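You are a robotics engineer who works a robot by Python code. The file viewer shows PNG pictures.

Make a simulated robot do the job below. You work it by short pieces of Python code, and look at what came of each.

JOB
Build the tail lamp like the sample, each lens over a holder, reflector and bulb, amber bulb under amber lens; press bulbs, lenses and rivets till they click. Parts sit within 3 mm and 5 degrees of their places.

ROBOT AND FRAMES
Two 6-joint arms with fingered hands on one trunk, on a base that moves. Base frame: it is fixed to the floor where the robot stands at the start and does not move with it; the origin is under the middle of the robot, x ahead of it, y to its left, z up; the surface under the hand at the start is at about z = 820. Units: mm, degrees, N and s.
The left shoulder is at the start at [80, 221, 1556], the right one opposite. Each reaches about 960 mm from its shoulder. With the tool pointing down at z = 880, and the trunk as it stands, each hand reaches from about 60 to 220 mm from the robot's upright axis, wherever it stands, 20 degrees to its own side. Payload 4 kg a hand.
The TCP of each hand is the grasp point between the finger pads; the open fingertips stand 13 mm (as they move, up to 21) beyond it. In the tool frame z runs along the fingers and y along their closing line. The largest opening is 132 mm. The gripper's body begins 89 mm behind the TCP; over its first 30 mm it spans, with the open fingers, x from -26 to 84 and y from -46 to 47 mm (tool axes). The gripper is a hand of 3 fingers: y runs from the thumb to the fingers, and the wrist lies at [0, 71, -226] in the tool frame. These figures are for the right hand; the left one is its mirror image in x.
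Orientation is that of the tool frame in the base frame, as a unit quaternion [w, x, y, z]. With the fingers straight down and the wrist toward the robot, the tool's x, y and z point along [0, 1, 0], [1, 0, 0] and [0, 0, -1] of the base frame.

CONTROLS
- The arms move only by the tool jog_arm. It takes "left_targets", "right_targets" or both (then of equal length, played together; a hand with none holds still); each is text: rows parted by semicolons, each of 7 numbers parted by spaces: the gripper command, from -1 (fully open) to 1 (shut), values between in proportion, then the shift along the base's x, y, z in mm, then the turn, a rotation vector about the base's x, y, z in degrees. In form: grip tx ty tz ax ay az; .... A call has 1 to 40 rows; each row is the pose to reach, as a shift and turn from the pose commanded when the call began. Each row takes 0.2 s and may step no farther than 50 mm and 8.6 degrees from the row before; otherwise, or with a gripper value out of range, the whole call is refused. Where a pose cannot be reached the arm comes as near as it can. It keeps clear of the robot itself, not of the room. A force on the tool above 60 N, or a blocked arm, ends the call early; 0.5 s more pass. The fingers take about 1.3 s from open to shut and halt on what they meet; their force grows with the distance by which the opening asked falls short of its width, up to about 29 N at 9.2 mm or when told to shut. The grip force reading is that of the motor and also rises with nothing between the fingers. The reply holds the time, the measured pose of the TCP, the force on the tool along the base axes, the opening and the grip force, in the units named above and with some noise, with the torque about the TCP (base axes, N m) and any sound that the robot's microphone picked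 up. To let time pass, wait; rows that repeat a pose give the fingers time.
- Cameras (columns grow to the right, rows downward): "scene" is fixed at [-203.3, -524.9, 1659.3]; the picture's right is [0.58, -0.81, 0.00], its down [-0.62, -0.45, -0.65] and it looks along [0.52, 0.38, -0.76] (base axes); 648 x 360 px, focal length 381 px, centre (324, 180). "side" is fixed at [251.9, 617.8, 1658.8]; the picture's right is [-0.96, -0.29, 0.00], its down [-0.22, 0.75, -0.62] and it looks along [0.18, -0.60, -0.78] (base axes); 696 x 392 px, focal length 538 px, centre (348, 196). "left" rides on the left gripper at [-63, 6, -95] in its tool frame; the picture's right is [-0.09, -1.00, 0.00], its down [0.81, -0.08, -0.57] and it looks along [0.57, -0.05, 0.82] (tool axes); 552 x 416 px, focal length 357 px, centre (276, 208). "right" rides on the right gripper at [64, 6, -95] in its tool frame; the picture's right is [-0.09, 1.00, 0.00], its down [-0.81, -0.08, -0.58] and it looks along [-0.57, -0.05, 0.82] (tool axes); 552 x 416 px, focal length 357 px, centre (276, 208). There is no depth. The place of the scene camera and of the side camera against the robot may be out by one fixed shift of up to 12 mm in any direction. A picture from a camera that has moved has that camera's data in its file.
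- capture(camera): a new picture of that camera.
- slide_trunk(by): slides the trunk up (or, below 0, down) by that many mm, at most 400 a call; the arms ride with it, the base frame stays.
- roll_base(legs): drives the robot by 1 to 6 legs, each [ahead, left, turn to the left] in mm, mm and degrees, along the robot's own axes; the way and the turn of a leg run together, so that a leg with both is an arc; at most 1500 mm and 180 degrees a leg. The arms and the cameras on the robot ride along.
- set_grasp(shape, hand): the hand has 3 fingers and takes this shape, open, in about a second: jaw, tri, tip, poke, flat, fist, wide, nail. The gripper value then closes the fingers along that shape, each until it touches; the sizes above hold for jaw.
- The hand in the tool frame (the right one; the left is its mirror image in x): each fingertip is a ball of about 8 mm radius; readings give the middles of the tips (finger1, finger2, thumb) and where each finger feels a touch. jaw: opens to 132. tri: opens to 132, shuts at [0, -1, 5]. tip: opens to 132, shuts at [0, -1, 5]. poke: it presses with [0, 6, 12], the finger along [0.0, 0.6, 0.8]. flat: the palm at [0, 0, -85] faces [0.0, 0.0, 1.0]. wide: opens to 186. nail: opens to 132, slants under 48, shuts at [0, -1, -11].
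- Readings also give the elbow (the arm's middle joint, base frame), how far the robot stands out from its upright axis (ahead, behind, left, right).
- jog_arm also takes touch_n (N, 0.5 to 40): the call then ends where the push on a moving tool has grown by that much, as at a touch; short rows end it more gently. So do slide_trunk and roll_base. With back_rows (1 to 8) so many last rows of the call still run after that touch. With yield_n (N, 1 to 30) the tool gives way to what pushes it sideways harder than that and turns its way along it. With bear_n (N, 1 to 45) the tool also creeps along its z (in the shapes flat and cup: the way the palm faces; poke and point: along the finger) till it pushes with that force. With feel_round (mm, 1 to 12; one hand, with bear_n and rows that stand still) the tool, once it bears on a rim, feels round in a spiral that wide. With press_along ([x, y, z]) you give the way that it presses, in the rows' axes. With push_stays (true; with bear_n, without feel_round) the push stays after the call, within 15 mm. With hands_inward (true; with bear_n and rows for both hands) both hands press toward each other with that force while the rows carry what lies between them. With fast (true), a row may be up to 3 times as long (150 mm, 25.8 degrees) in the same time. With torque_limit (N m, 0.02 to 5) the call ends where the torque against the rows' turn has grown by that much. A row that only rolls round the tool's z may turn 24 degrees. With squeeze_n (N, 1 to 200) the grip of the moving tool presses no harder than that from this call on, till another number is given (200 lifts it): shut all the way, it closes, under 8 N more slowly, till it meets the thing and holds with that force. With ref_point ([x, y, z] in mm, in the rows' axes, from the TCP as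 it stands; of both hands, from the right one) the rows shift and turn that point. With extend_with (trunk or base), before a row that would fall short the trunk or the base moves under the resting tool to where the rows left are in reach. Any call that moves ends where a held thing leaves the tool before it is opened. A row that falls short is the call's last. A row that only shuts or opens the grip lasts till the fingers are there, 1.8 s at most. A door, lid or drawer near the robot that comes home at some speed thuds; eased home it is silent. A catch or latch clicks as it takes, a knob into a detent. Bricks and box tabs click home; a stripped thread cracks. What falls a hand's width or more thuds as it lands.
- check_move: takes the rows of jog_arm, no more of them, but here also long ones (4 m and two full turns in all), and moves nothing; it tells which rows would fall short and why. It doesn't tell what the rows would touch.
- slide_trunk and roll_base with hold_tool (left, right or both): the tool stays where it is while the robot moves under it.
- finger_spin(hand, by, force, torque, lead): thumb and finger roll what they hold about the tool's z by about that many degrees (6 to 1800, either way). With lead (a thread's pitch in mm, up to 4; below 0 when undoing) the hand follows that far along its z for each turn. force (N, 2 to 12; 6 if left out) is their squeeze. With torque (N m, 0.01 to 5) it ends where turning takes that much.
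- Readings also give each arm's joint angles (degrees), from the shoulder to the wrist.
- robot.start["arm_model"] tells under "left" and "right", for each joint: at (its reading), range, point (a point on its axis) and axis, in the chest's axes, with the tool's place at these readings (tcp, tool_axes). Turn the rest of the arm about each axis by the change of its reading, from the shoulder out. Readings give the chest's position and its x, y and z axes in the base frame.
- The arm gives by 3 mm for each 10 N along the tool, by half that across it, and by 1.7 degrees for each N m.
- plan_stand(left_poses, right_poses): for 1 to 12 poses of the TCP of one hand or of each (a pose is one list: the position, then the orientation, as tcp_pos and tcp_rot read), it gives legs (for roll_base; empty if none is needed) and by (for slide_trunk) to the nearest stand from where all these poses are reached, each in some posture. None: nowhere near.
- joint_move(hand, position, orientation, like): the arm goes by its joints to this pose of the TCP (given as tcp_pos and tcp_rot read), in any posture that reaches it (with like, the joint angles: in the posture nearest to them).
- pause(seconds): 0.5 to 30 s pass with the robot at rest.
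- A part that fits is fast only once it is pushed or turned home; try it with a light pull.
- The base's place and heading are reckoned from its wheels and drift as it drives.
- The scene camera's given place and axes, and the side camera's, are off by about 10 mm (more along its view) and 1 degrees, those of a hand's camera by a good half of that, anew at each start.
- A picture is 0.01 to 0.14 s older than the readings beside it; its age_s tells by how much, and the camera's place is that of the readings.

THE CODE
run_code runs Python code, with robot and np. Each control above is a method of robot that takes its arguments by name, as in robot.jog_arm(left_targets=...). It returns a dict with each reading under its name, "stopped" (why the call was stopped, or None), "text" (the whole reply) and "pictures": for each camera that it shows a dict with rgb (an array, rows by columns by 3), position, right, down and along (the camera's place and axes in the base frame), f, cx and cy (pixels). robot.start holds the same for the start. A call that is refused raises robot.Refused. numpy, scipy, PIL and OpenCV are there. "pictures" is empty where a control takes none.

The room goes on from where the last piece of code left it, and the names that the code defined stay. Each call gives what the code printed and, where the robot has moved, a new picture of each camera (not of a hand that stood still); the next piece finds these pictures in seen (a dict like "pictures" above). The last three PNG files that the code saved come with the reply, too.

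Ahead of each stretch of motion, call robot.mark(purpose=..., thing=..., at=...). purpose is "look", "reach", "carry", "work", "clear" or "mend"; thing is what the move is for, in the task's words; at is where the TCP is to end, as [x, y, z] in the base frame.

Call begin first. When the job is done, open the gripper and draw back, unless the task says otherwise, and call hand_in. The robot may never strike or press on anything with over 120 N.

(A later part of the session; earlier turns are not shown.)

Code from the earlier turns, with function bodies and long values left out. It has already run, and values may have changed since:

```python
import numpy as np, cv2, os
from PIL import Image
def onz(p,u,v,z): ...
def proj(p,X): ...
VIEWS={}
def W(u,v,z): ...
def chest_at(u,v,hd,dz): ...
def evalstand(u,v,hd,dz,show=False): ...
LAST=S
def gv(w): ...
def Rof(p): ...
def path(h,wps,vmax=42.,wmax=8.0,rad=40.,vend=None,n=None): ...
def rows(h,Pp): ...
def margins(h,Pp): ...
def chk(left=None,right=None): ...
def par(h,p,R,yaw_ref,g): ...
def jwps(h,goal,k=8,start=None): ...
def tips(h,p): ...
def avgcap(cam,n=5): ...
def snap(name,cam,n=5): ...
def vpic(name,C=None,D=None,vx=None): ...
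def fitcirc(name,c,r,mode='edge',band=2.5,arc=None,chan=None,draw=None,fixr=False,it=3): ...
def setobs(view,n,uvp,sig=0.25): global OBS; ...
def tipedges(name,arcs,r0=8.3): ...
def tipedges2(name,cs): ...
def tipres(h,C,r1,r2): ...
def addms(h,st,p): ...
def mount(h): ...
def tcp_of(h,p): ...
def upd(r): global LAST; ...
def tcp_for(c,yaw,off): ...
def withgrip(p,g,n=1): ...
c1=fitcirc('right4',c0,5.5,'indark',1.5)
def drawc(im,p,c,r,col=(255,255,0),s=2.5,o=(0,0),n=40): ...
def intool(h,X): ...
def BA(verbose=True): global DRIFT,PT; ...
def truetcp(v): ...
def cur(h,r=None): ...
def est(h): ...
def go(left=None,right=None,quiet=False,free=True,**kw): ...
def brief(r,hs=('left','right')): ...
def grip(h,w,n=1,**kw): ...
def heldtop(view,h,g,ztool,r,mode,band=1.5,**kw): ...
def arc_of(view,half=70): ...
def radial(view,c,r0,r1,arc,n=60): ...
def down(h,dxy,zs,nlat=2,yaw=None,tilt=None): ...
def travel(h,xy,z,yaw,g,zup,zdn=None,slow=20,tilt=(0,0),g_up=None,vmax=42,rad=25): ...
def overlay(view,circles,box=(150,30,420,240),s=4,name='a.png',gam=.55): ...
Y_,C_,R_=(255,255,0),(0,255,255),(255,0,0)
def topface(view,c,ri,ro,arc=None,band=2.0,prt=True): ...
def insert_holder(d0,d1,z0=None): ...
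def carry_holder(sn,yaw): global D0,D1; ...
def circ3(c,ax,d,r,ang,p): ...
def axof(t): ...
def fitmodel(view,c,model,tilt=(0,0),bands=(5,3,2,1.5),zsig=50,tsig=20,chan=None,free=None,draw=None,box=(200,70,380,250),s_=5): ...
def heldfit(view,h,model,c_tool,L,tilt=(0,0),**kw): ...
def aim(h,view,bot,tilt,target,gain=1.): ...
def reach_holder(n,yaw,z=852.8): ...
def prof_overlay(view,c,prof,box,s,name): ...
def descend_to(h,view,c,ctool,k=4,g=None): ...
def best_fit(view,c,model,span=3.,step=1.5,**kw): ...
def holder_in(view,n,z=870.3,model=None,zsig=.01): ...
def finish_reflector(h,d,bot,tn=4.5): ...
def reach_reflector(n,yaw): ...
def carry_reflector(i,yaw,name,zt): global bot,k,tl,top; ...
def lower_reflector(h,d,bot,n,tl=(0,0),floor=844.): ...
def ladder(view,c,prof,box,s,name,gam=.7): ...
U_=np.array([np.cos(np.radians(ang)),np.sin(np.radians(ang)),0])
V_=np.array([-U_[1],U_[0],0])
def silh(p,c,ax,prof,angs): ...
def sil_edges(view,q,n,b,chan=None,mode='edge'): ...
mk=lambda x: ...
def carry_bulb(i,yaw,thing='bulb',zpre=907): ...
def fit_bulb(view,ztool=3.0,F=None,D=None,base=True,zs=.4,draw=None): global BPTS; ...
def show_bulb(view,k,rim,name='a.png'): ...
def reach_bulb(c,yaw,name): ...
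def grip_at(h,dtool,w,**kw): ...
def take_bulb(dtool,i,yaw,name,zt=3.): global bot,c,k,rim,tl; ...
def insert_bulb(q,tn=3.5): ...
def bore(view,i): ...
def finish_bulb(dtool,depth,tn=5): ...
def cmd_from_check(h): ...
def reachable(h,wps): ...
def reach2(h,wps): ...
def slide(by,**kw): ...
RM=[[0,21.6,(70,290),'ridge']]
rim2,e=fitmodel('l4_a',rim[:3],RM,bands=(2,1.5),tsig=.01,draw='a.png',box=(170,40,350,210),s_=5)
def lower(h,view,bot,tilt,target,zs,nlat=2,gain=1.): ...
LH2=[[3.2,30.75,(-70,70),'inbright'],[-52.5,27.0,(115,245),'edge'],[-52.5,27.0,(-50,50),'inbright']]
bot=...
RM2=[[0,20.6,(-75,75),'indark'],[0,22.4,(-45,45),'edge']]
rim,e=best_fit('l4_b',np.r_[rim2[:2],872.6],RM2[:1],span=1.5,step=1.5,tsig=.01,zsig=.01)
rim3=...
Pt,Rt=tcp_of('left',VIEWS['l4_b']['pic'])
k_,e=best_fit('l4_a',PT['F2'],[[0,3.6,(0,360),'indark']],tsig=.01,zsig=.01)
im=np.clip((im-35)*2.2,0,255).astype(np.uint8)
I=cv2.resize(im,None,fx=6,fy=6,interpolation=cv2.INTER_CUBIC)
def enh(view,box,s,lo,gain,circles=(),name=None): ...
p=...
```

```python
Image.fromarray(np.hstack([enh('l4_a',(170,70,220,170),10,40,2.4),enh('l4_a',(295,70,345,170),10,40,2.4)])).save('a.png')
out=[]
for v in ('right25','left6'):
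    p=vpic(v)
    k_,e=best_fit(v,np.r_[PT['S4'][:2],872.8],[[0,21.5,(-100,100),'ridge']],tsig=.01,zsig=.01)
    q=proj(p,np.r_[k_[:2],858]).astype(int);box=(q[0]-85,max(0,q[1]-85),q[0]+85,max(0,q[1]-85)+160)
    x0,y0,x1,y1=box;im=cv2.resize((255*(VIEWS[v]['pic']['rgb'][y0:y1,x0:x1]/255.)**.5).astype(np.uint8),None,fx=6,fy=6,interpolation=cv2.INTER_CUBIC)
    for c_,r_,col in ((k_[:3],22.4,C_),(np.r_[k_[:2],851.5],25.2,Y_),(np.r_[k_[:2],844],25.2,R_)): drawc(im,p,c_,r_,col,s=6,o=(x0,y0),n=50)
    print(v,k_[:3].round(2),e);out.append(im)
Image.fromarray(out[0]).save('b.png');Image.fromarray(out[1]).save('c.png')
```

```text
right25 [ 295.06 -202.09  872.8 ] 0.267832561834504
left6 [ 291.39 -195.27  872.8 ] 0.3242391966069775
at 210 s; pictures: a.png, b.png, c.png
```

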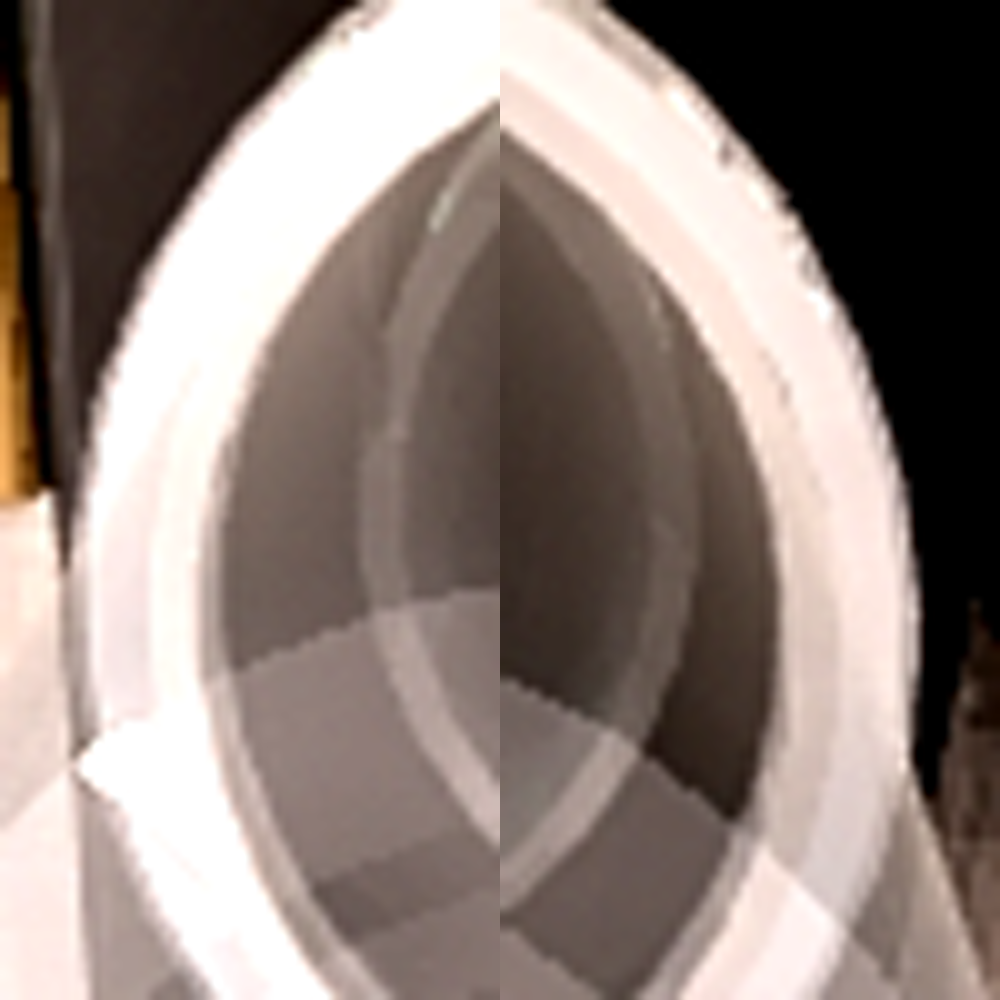

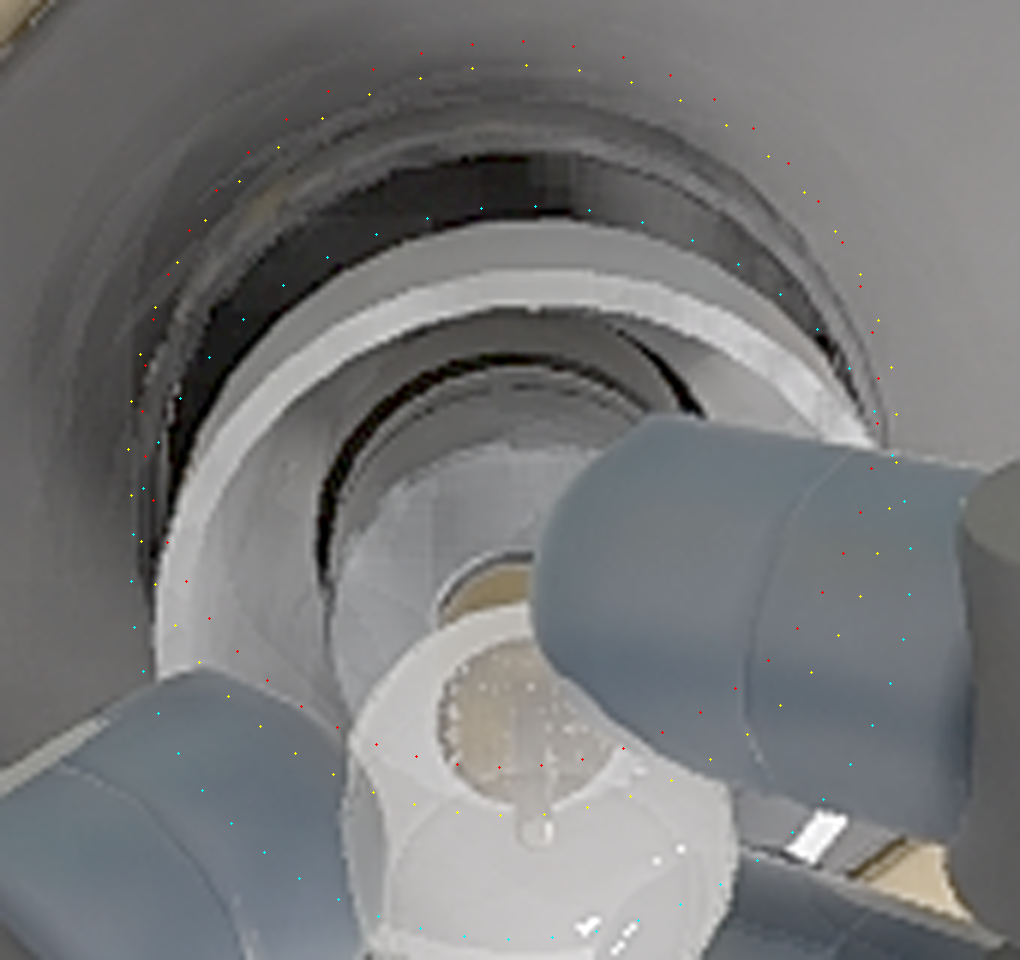

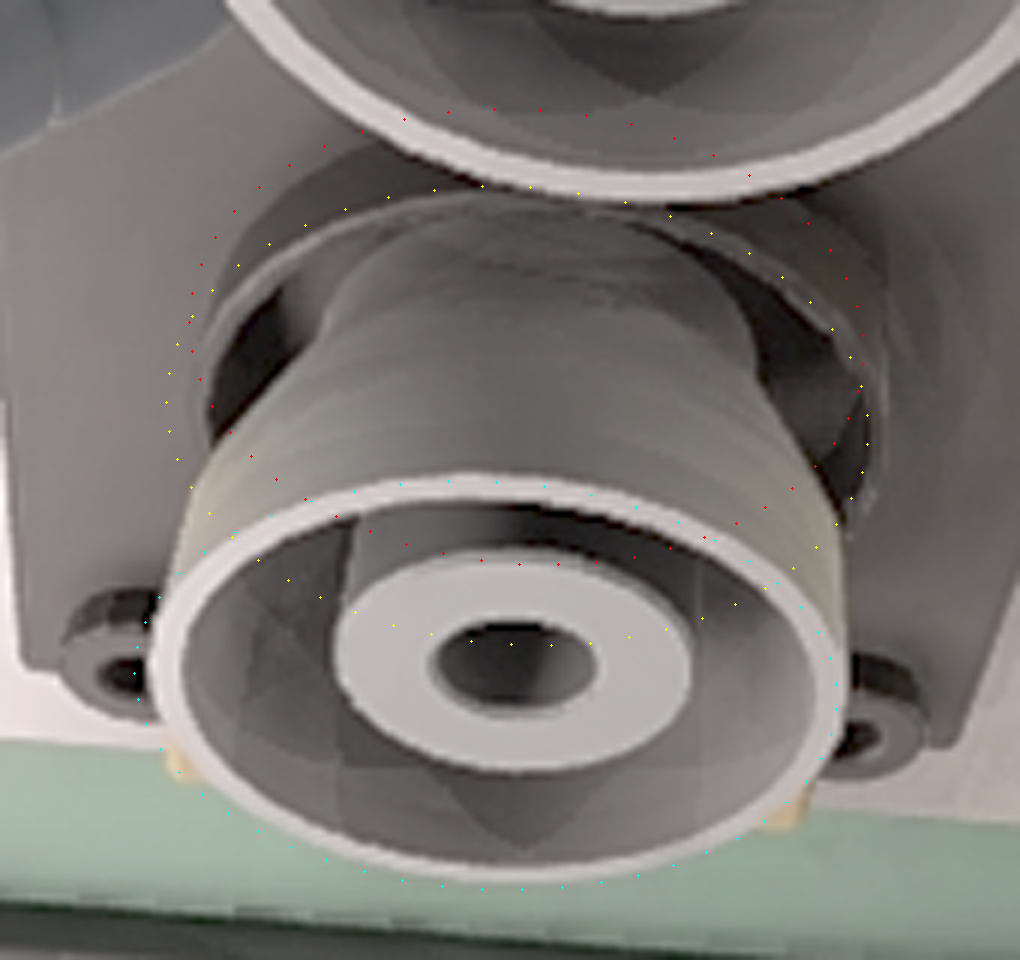

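```python
v='left6';p=vpic(v);box=(152,227,322,387)
def px(X,Y): return np.array([box[0]+X/6,box[1]+Y/6])
q=proj(p,np.r_[k_[:2],858]).astype(int);box=(q[0]-85,max(0,q[1]-85),q[0]+85,max(0,q[1]-85)+160);print(box)
c0_=onz(p,px(502,660),872.8);print(c0_)
rimf,e=fitmodel(v,c0_,[[0,22.4,(0,360),'inbright'],[0,20.5,(0,360),'indark']],bands=(5,3,2,1.5),zsig=50,tsig=20,draw='a.png',box=box,s_=6);print('rim',rimf.round(2),e)
hol,e=fitmodel(v,rimf[:3]-[0,0,2],[[0,11.6,(0,360),'inbright'],[0,5.64,(0,360),'indark']],bands=(4,3,2,1.5),tsig=.01,zsig=50);print('holder',hol.round(2),e)
hol,e=fitmodel(v,np.r_[hol[:2],rimf[2]-2],[[0,11.6,(0,360),'inbright'],[0,5.64,(0,360),'indark']],bands=(4,3,2,1.5),tsig=.01,zsig=.01);print('holder',hol.round(2),e)
c1=np.r_[rimf[:2]+1.3*U_[:2],rimf[2]-21.3]
rg,e=fitmodel(v,c1,[[0,24.5,(35,100),'ridge'],[0,24.5,(-100,-35),'ridge']],bands=(4,3,2,1.5),tsig=.01,zsig=1,draw='b.png',box=box,s_=6);print('ring',rg.round(2),e)
for n in ('H3','H4'):
    h_,e=best_fit(v,PT[n]+np.r_[rg[:2]-PT['S4'][:2],0],[[0,3.2,(0,360),'indark']],span=1.5,tsig=.01,zsig=.01);print(n,(h_[:3]-PT[n]).round(2),e)
print('ring-S4',(rg[:2]-PT['S4'][:2]).round(2),'rim-S4',(rimf[:2]-PT['S4'][:2]).round(2),'holder-S4',(hol[:2]-PT['S4'][:2]).round(2))
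```

```text
(np.int64(145), np.int64(234), np.int64(315), np.int64(394))
Traceback (most recent call last):
  File "code115", line 4, in <module>
    c0_=onz(p,px(502,660),872.8);print(c0_)
TypeError: onz() missing 1 required positional argument: 'z'
at 210 s; pictures: none, as the robot has not moved
```

```python
c0_=onz(p,*px(502,660),872.8);print(c0_)
rimf,e=fitmodel(v,c0_,[[0,22.4,(0,360),'inbright'],[0,20.5,(0,360),'indark']],bands=(5,3,2,1.5),zsig=50,tsig=20,draw='a.png',box=box,s_=6);print('rim',rimf.round(2),e)
hol,e=fitmodel(v,rimf[:3]-[0,0,2],[[0,11.6,(0,360),'inbright'],[0,5.64,(0,360),'indark']],bands=(4,3,2,1.5),tsig=.01,zsig=50);print('holder',hol.round(2),e)
hol,e=fitmodel(v,np.r_[hol[:2],rimf[2]-2],[[0,11.6,(0,360),'inbright'],[0,5.64,(0,360),'indark']],bands=(4,3,2,1.5),tsig=.01,zsig=.01);print('holder',hol.round(2),e)
c1=np.r_[rimf[:2]+1.3*U_[:2],rimf[2]-21.3]
rg,e=fitmodel(v,c1,[[0,24.5,(35,100),'ridge'],[0,24.5,(-100,-35),'ridge']],bands=(4,3,2,1.5),tsig=.01,zsig=1,draw='b.png',box=box,s_=6);print('ring',rg.round(2),e)
for n in ('H3','H4'):
    h_,e=best_fit(v,PT[n]+np.r_[rg[:2]-PT['S4'][:2],0],[[0,3.2,(0,360),'indark']],span=1.5,tsig=.01,zsig=.01);print(n,(h_[:3]-PT[n]).round(2),e)
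print('ring-S4',(rg[:2]-PT['S4'][:2]).round(2),'rim-S4',(rimf[:2]-PT['S4'][:2]).round(2),'holder-S4',(hol[:2]-PT['S4'][:2]).round(2))
```

```text
[ 293.6 -190.8  872.8]
rim [ 292.72 -193.61  872.38    0.82    2.74] 0.3135219054404007
holder [ 292.44 -196.4   869.75   -0.     -0.  ] 0.17689808547053426
holder [ 292.48 -196.28  869.83   -0.     -0.  ] 0.17993212268260866
ring [ 293.15 -195.22  851.67   -0.      0.  ] 0.30186074213146075
H3 [-1.29  3.31 -0.  ] 0.2943419792553107
H4 [-0.96  2.42 -0.  ] 0.1875170752030627
ring-S4 [0.3  4.04] rim-S4 [-0.13  5.65] holder-S4 [-0.37  2.98]
at 210 s; pictures: a.png, b.png
```

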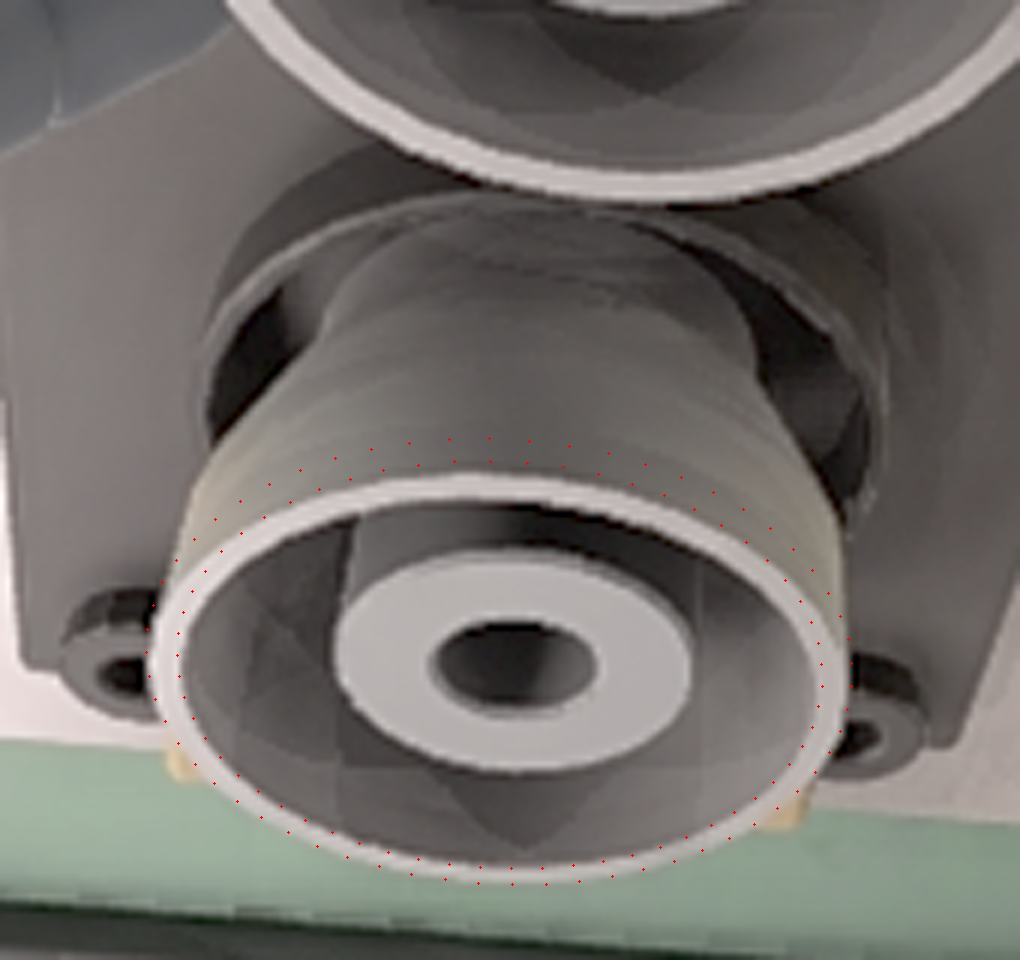

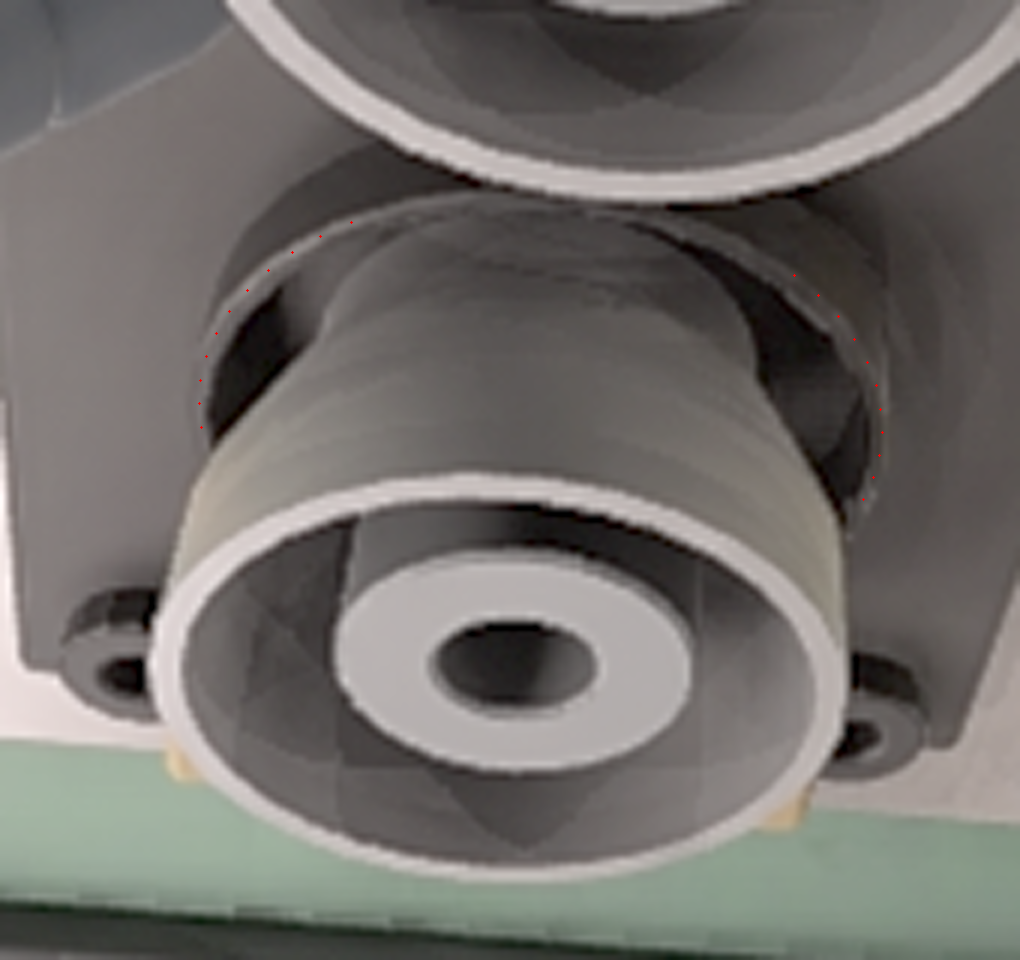

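```python
for v in ('l4_a','l4_b','l4_c'):
    top,bot,tl=heldfit(v,'left',LH2[:2],(1,1,46.2),3.2,bands=(3,2,1.5),zsig=.3)
    rim,e=fitmodel(v,np.r_[rim2[:2] if v=='l4_a' else rim3[:2],873],([] if v=='l4_a' else RM2[:1])+[[0,21.6,(70,290),'ridge']],bands=(3,2,1.5),tsig=.01)
    hol,e2=best_fit(v,rim[:3]-[0,0,2.2],[[0,11.6,(-95,95),'inbright']],span=1,step=1,tsig=.01,zsig=.01)
    fitmodel(v,hol[:3],[[0,11.6,(-95,95),'inbright']],bands=(1.5,),tsig=.01,zsig=.01,draw='a.png' if v=='l4_a' else 'b.png',box=(190,70,320,210),s_=6)
    print('   rim',rim[:3].round(2),round(e,2),'holder',hol[:3].round(2),round(e2,2),'lens-holder u,v',((bot-hol[:3])@U_).round(2),((bot-hol[:3])@V_).round(2),'lens-rim',((bot-rim[:3])@U_).round(2),((bot-rim[:3])@V_).round(2),'dz',(bot[2]-rim[2]).round(2))
```

```text
l4_a top [ 291.66 -199.68  884.68] tilt [-0.1  1.5] bottom [ 291.66 -199.77  881.48] | tool top [ 1.09  1.04 46.17] bottom [ 1.17  1.   49.37] err 0.11
   rim [ 293.38 -198.95  872.5 ] 0.18 holder [ 292.67 -198.45  870.3 ] 0.16 lens-holder u,v -0.45 -1.59 lens-rim -1.3 -1.39 dz 8.99
l4_b top [ 293.3  -199.19  858.02] tilt [1.  1.2] bottom [ 293.24 -199.26  854.82] | tool top [ 0.39  1.32 44.82] bottom [ 0.54  1.32 48.02] err 0.11
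   rim [ 291.66 -199.08  870.68] 0.27 holder [ 291.51 -198.04  868.48] 0.25 lens-holder u,v 2.06 -0.5 lens-rim 1.54 0.42 dz -15.86
l4_c top [ 293.3  -199.19  858.07] tilt [1.1 1.3] bottom [ 293.24 -199.26  854.87] | tool top [ 0.38  1.32 44.77] bottom [ 0.53  1.32 47.97] err 0.11
   rim [ 291.66 -199.08  870.69] 0.27 holder [ 291.52 -198.03  868.49] 0.28 lens-holder u,v 2.06 -0.51 lens-rim 1.54 0.41 dz -15.82
at 210 s; pictures: a.png, b.png
```

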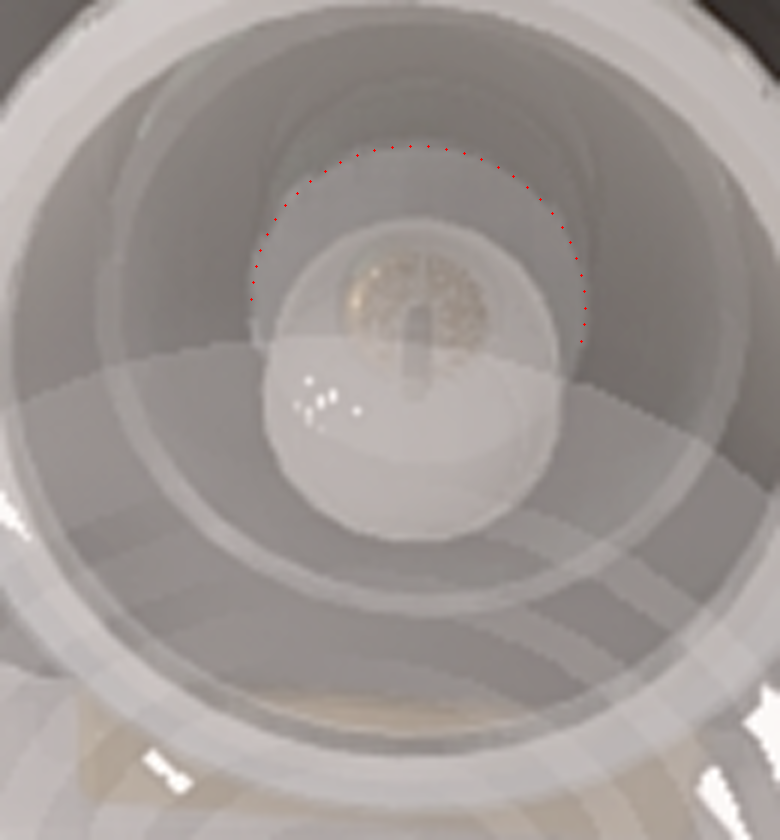

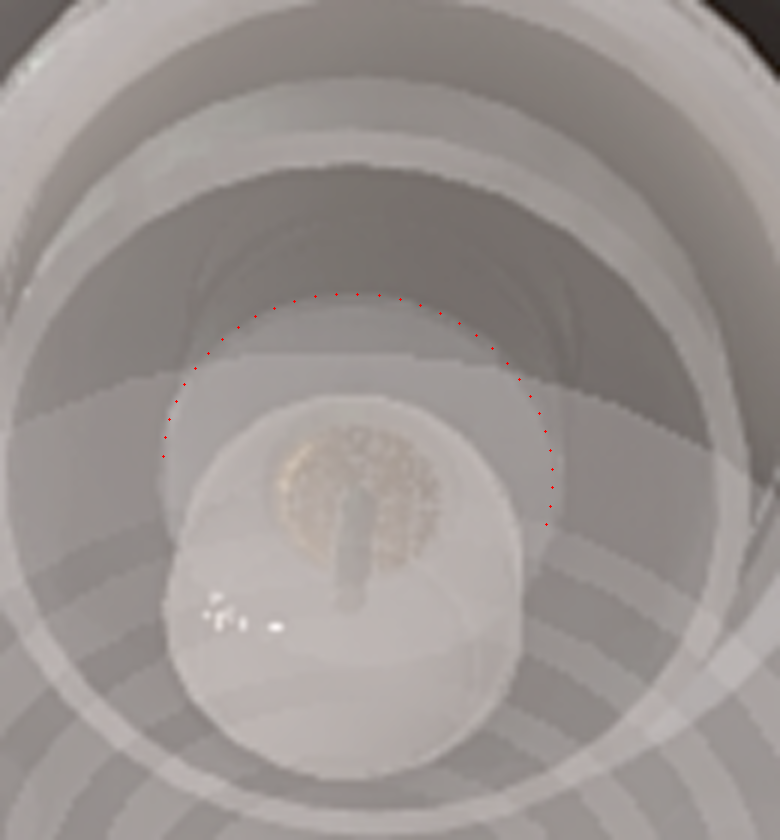

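```python
c0=cur('left');d=(-1.4*U_+0.3*V_)[:2]
pl=down('left',d,c0[2]+np.array([0.2,0,-1.2,-2.5,-4,-5.5,-7,-8.5,-10,-11]),nlat=2)
r=go(left=pl,touch_n=4,free=False)
snap('l4_d','left')
def lensfit(v,ctool=(0.6,1.2,45.6),i=4,rim0=None,draw=True):
    top,bot,tl=heldfit(v,'left',LH2[:2],ctool,3.2,bands=(3,2,1.5),zsig=.3,draw='b.png' if draw else None,box=(140,20,380,310),s_=3)
    rim,e=best_fit(v,np.r_[PT['S%d'%i][:2]+[0,1] if rim0 is None else rim0[:2],873.3],RM2[:1]+[[0,21.6,(70,290),'ridge']],span=1.5,step=1.5,tsig=.01,zsig=1)
    if draw: fitmodel(v,rim[:3],RM2[:1]+[[0,21.6,(70,290),'ridge']],bands=(1.5,),tsig=.01,draw='a.png',box=(160,40,360,240),s_=4)
    print('   rim',rim[:3].round(2),round(e,2),'lens-rim u,v',((bot-rim[:3])@U_).round(2),((bot-rim[:3])@V_).round(2),'dz',(bot[2]-rim[2]).round(2))
    return top,bot,tl,rim[:3]
_=lensfit('l4_d',rim0=rim3)
```

```text
t=212.1 stopped=stopped in row 10 (left hand): the force on the tool changed by as much as was asked; the commanded pose now lies on the row's line, as far along as the tool got
  left est [ 294.6 -198.4  895.3 -201.7    1.2   -0.2] cmd [ 294.6 -198.4  895.3] F [1.7, 3.1, 0.3] T [-0.02, -0.04, -0.02] w 48.5 gf 5.0
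   > left_touch: [[-8.9, 26.6, 4.9], [10.6, 26.9, 4.6], [1.3, -26.4, 4.0]]
   > heard: snap
   > stopped in row 10 (left hand): the force on the tool changed by as much as was asked; the commanded pose now lies on the row's line, as far along as the tool got
l4_d top [ 293.71 -197.88  849.65] tilt [0.3 1.1] bottom [ 293.69 -197.94  846.45] | tool top [ 0.73  1.34 45.59] bottom [ 0.86  1.32 48.79] err 0.11
   rim [ 293.71 -198.08  873.91] 0.24 lens-rim u,v -0.07 0.12 dz -27.46
at 212 s; pictures: scene, left, side, b.png, a.png
```

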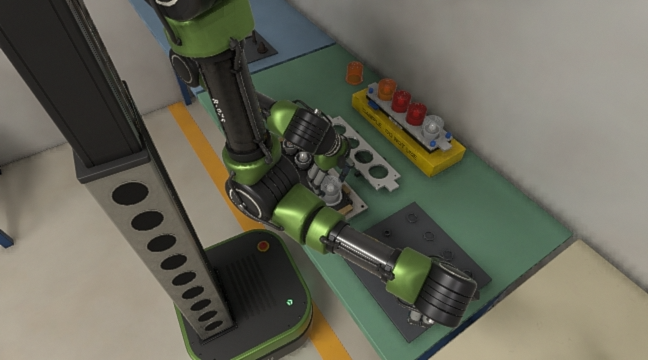

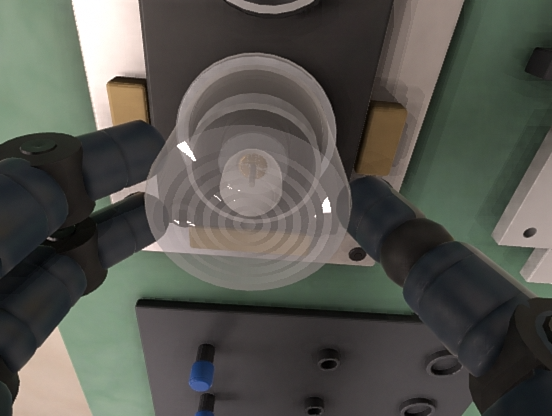

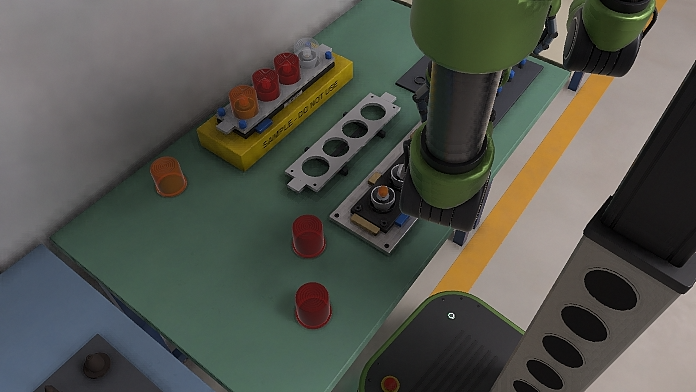

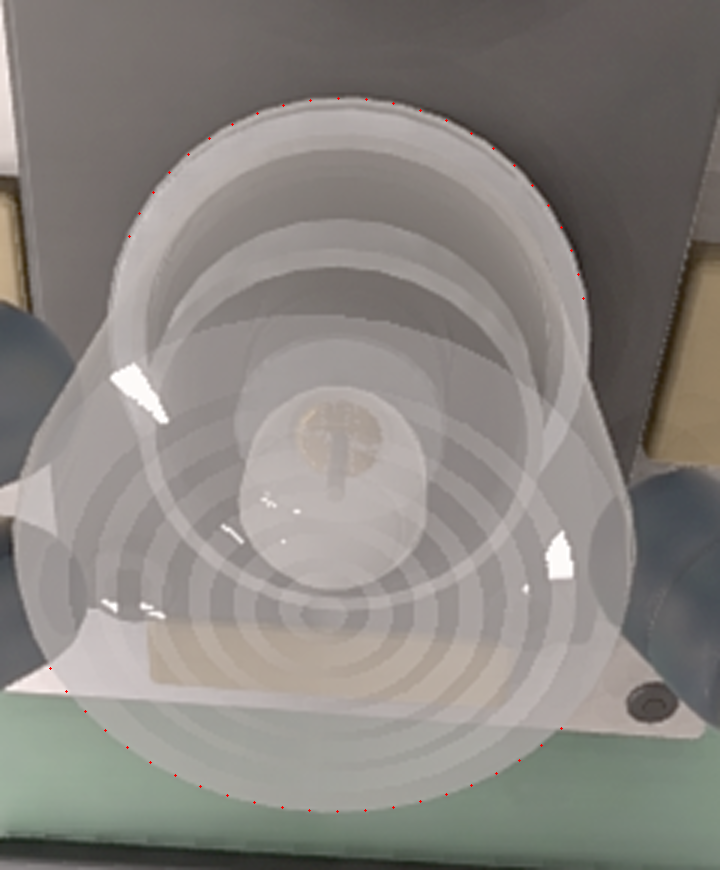

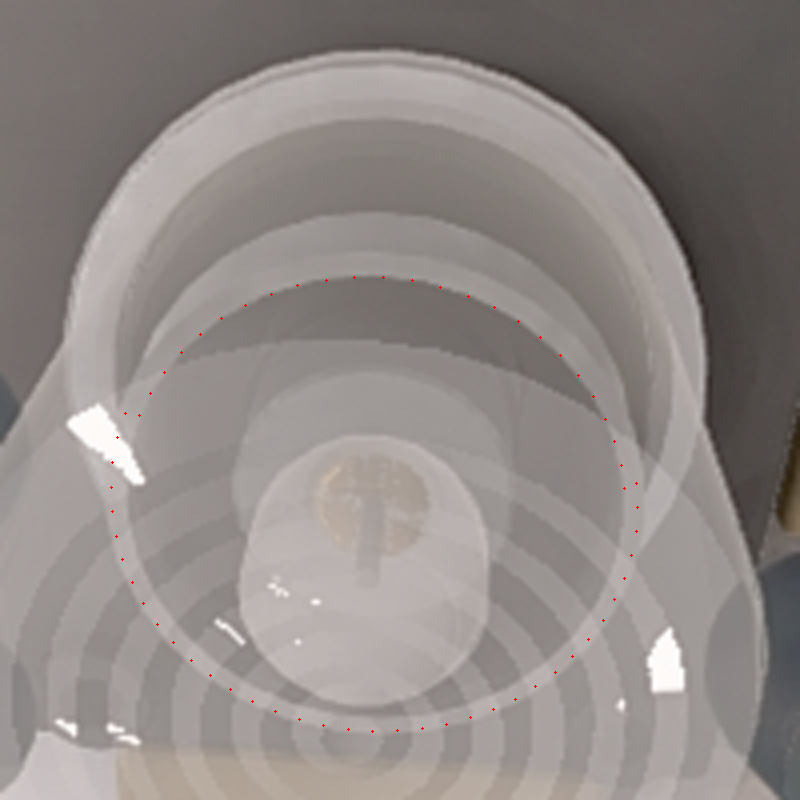

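```python
robot.mark(purpose='work',thing='clear lens',at=[294,-198,897])
c0=cur('left');pl=down('left',(0,0),c0[2]+np.array([1,2,3,3]))
r=go(left=pl,touch_n=3.5,free=False)
snap('l4_e','left');_=lensfit('l4_e',rim0=_[3],ctool=(0.7,1.3,47))
```

```text
t=213.4 stopped=stopped in row 4 (left hand): the force on the tool changed by as much as was asked; the commanded pose now lies on the row's line, as far along as the tool got
  left est [ 293.8 -198.2  895.6 -201.6    1.1   -0.1] cmd [ 293.8 -198.2  895.6] F [1.7, 2.1, -1.6] T [-0.01, -0.03, -0.03] w 48.8 gf 6.1
   > left_touch: [[-8.8, 26.4, 5.4], [10.9, 26.7, 5.2], [0.4, -25.5, 4.2]]
   > stopped in row 4 (left hand): the force on the tool changed by as much as was asked; the commanded pose now lies on the row's line, as far along as the tool got
l4_e top [ 292.04 -197.93  848.74] tilt [-0.7 -1.4] bottom [ 292.07 -197.85  845.54] | tool top [ 1.01  1.44 46.91] bottom [ 0.99  1.41 50.11] err 0.13
   rim [ 291.72 -198.95  870.98] 0.25 lens-rim u,v -0.07 1.15 dz -25.44
at 213 s; pictures: scene, side, b.png, a.png
```

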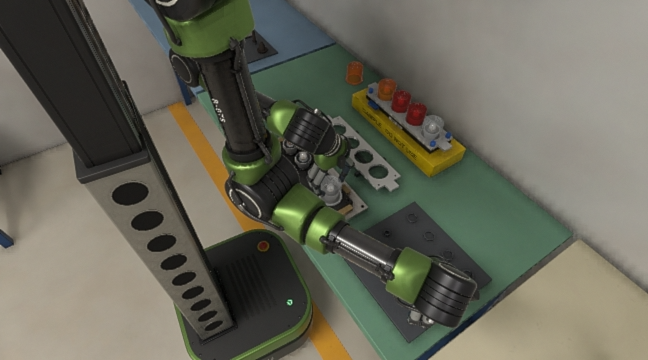

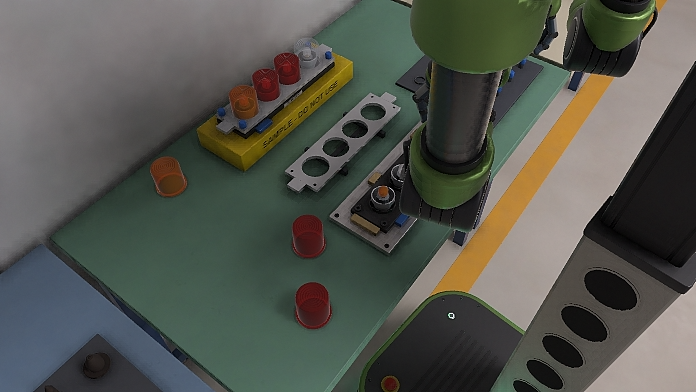

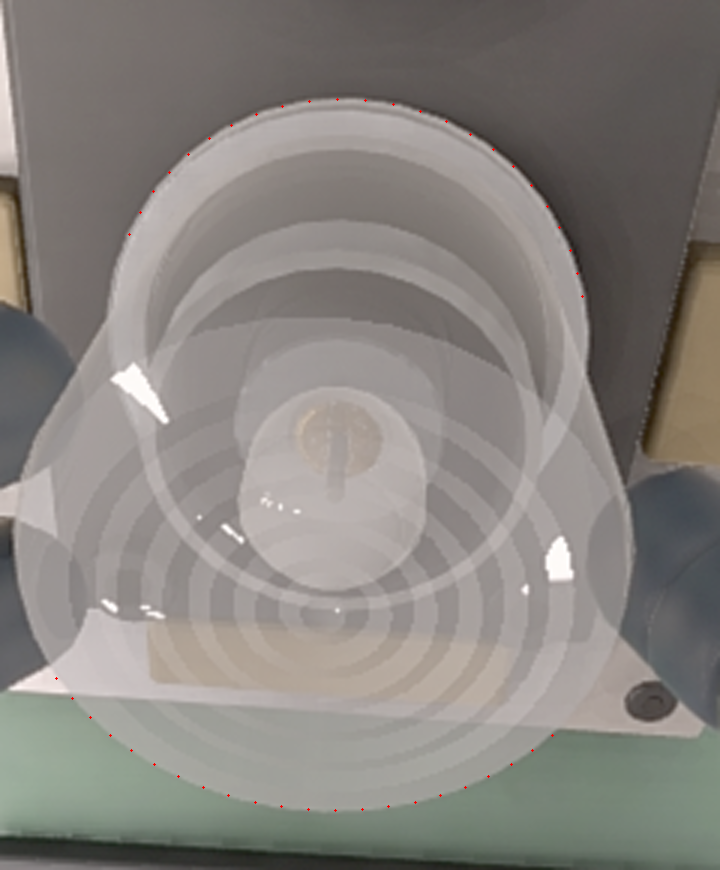

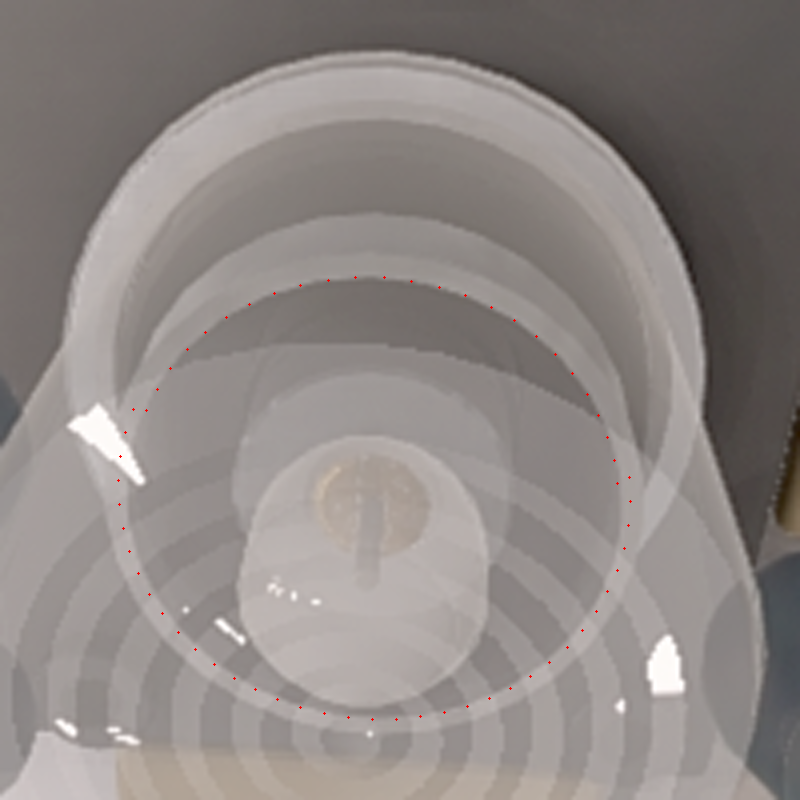

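```python
robot.mark(purpose='clear',thing='clear lens',at=[294,-198,930])
r=grip('left',70,quiet=True)
tg=tcp_for([481.6,100.7],-185,(0,1.3))
pl=travel('left',tg,872,-185,gv(70),zup=938,zdn=925,slow=24,rad=25)
print(pl[:,:4].round(0));chk(left=pl)
```

```text
[[ 294. -198.  909. -202.]
 [ 300. -188.  936. -201.]
 [ 322. -153.  936. -199.]
 [ 345. -118.  935. -197.]
 [ 367.  -83.  933. -195.]
 [ 389.  -47.  931. -193.]
 [ 412.  -12.  930. -191.]
 [ 434.   23.  928. -189.]
 [ 456.   58.  927. -187.]
 [ 478.   92.  923. -185.]
 [ 483.  101.  904. -185.]
 [ 483.  101.  896. -185.]
 [ 483.  101.  885. -185.]
 [ 483.  101.  877. -185.]
 [ 483.  101.  872. -185.]]
left 15 30/5 27/5 27/5 28/5 30/5 31/3 28/3 26/3 24/3 24/3 27/3 29/3 31/3 32/3 33/3
every row is in reach
left fingertips at the last pose, as now bent (base frame): [[442.0, 116.0, 868.0], [440.0, 92.0, 868.0], [527.0, 96.0, 869.0]]
at 215 s; pictures: scene, left, side
```

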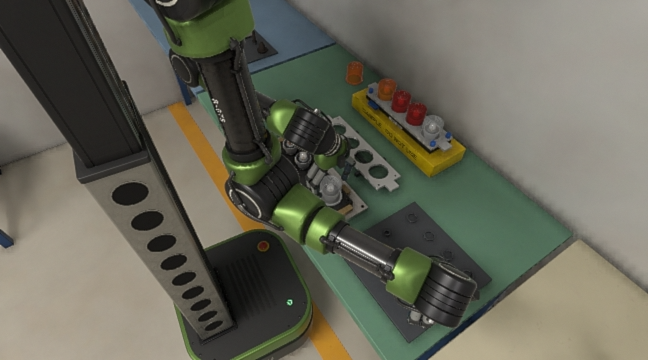

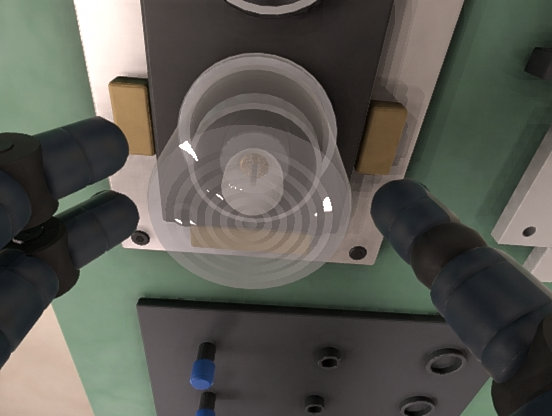

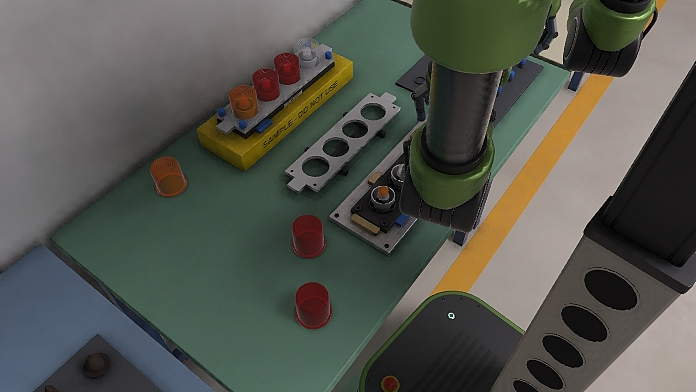

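```python
robot.mark(purpose='reach',thing='red lens',at=[tg[0],tg[1],872])
r=go(left=pl)
snap('L1_a','left')
CH=(1,-1,0)
LR=[[3.2,30.75,(-75,75),'inbright'],[-52.5,27.0,(115,245),'inbright']]
def tablelens(v,c,chan=CH,model=None):
    x,e=best_fit(v,np.r_[c[:2],825.5],LR if model is None else model,span=1.5,step=1.5,tsig=.01,zsig=.01,chan=chan)
    x,e=fitmodel(v,x[:3],LR if model is None else model,bands=(2,1.5),tsig=.01,zsig=1.5,chan=chan,draw='a.png',box=(140,20,380,310),s_=3)
    Pt,Rt=tcp_of('left',VIEWS[v]['pic']);ct=Rt.T@(x[:3]-Pt);print(x[:3].round(2),round(e,2),Pt.round(2),'tool',ct.round(2));return ct
ct=tablelens('L1_a',[481.6,100.7])
```

```text
t=218.4 stopped=None
  left est [ 483.6  101.1  873.  -185.1    0.1   -0.2] cmd [483.1 100.7 872.2] F [-0.6, 0.6, -0.1] T [0.03, 0.0, 0.0] w 68.9 gf 0.0
[482.29 101.86 824.34] 0.16 [483.46 100.82 872.36] tool [-0.87  1.39 48.01]
at 218 s; pictures: scene, left, side, a.png
```

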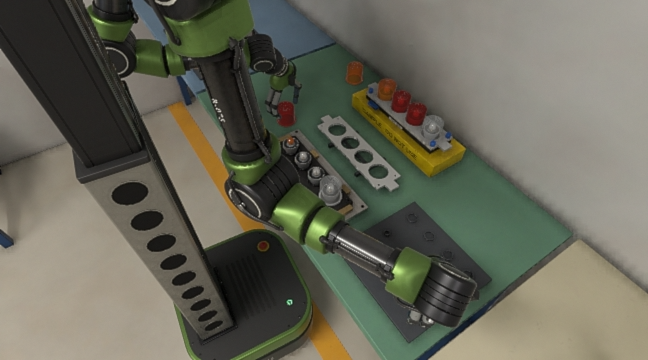

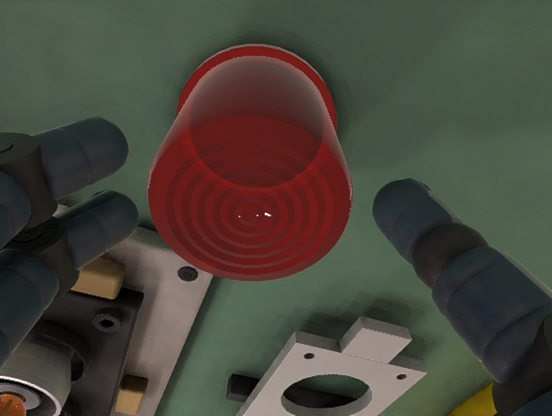

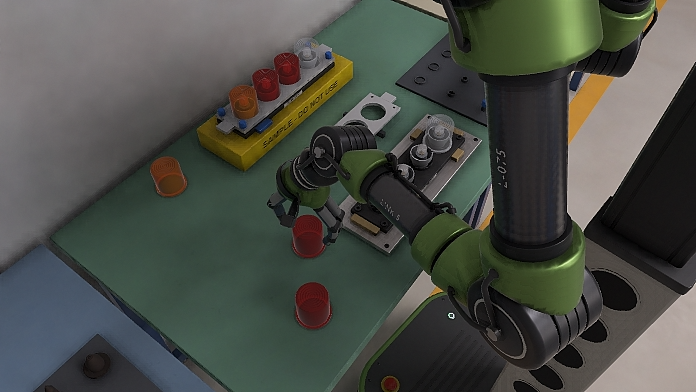

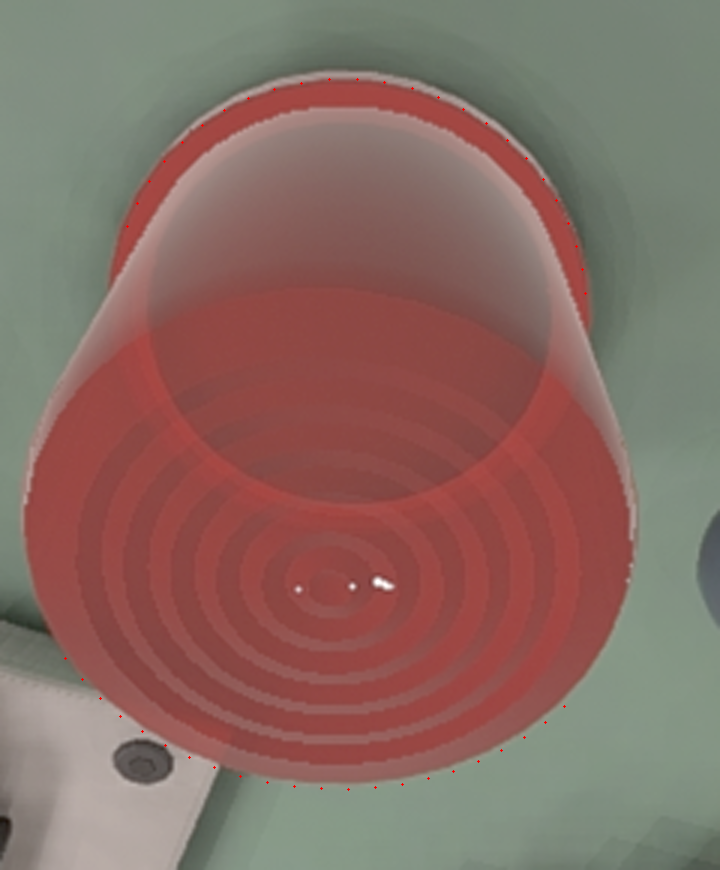

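```python
LR=[[0,30.75,(-80,80),'inbright'],[-52.5,27.0,(115,245),'inbright']]
x,e=best_fit('L1_a',np.r_[482.3,103.3,825.5],LR,span=1.5,step=1.5,tsig=.01,zsig=.01,chan=CH);print(x.round(2),e)
ct=tablelens('L1_a',x)
r=grip_at('left',[ct[0],ct[1]-1.2,0],47.2,squeeze_n=9)
snap('L1_b','left')
top,bot,tl=heldfit('L1_b','left',LR,(0,1.3,46.5),3.2,chan=CH,bands=(4,3,2,1.5),zsig=1,draw='b.png',box=(140,20,380,310),s_=3)
```

```text
[482.   102.57 825.5   -0.     0.  ] 0.3177404626115873
[482.21 102.42 824.44] 0.07 [483.46 100.82 872.36] tool [-1.42  1.51 47.92]
t=220.2 stopped=None
  left est [ 482.2  102.1  872.7 -185.3    0.    -0.1] cmd [482.9 102.2 872.2] F [0.4, 0.6, 0.7] T [-0.03, 0.02, -0.01] w 48.5 gf 5.2
   > left_touch: [[-9.0, 26.3, 5.5], [10.1, 26.6, 4.1], [1.0, -26.1, 3.7]]
L1_b top [480.65 102.51 825.81] tilt [-0.1  2.3] bottom [480.66 102.38 822.61] | tool top [-0.06  1.33 46.62] bottom [ 0.06  1.32 49.82] err 0.19
at 220 s; pictures: scene, left, side, a.png, b.png
```

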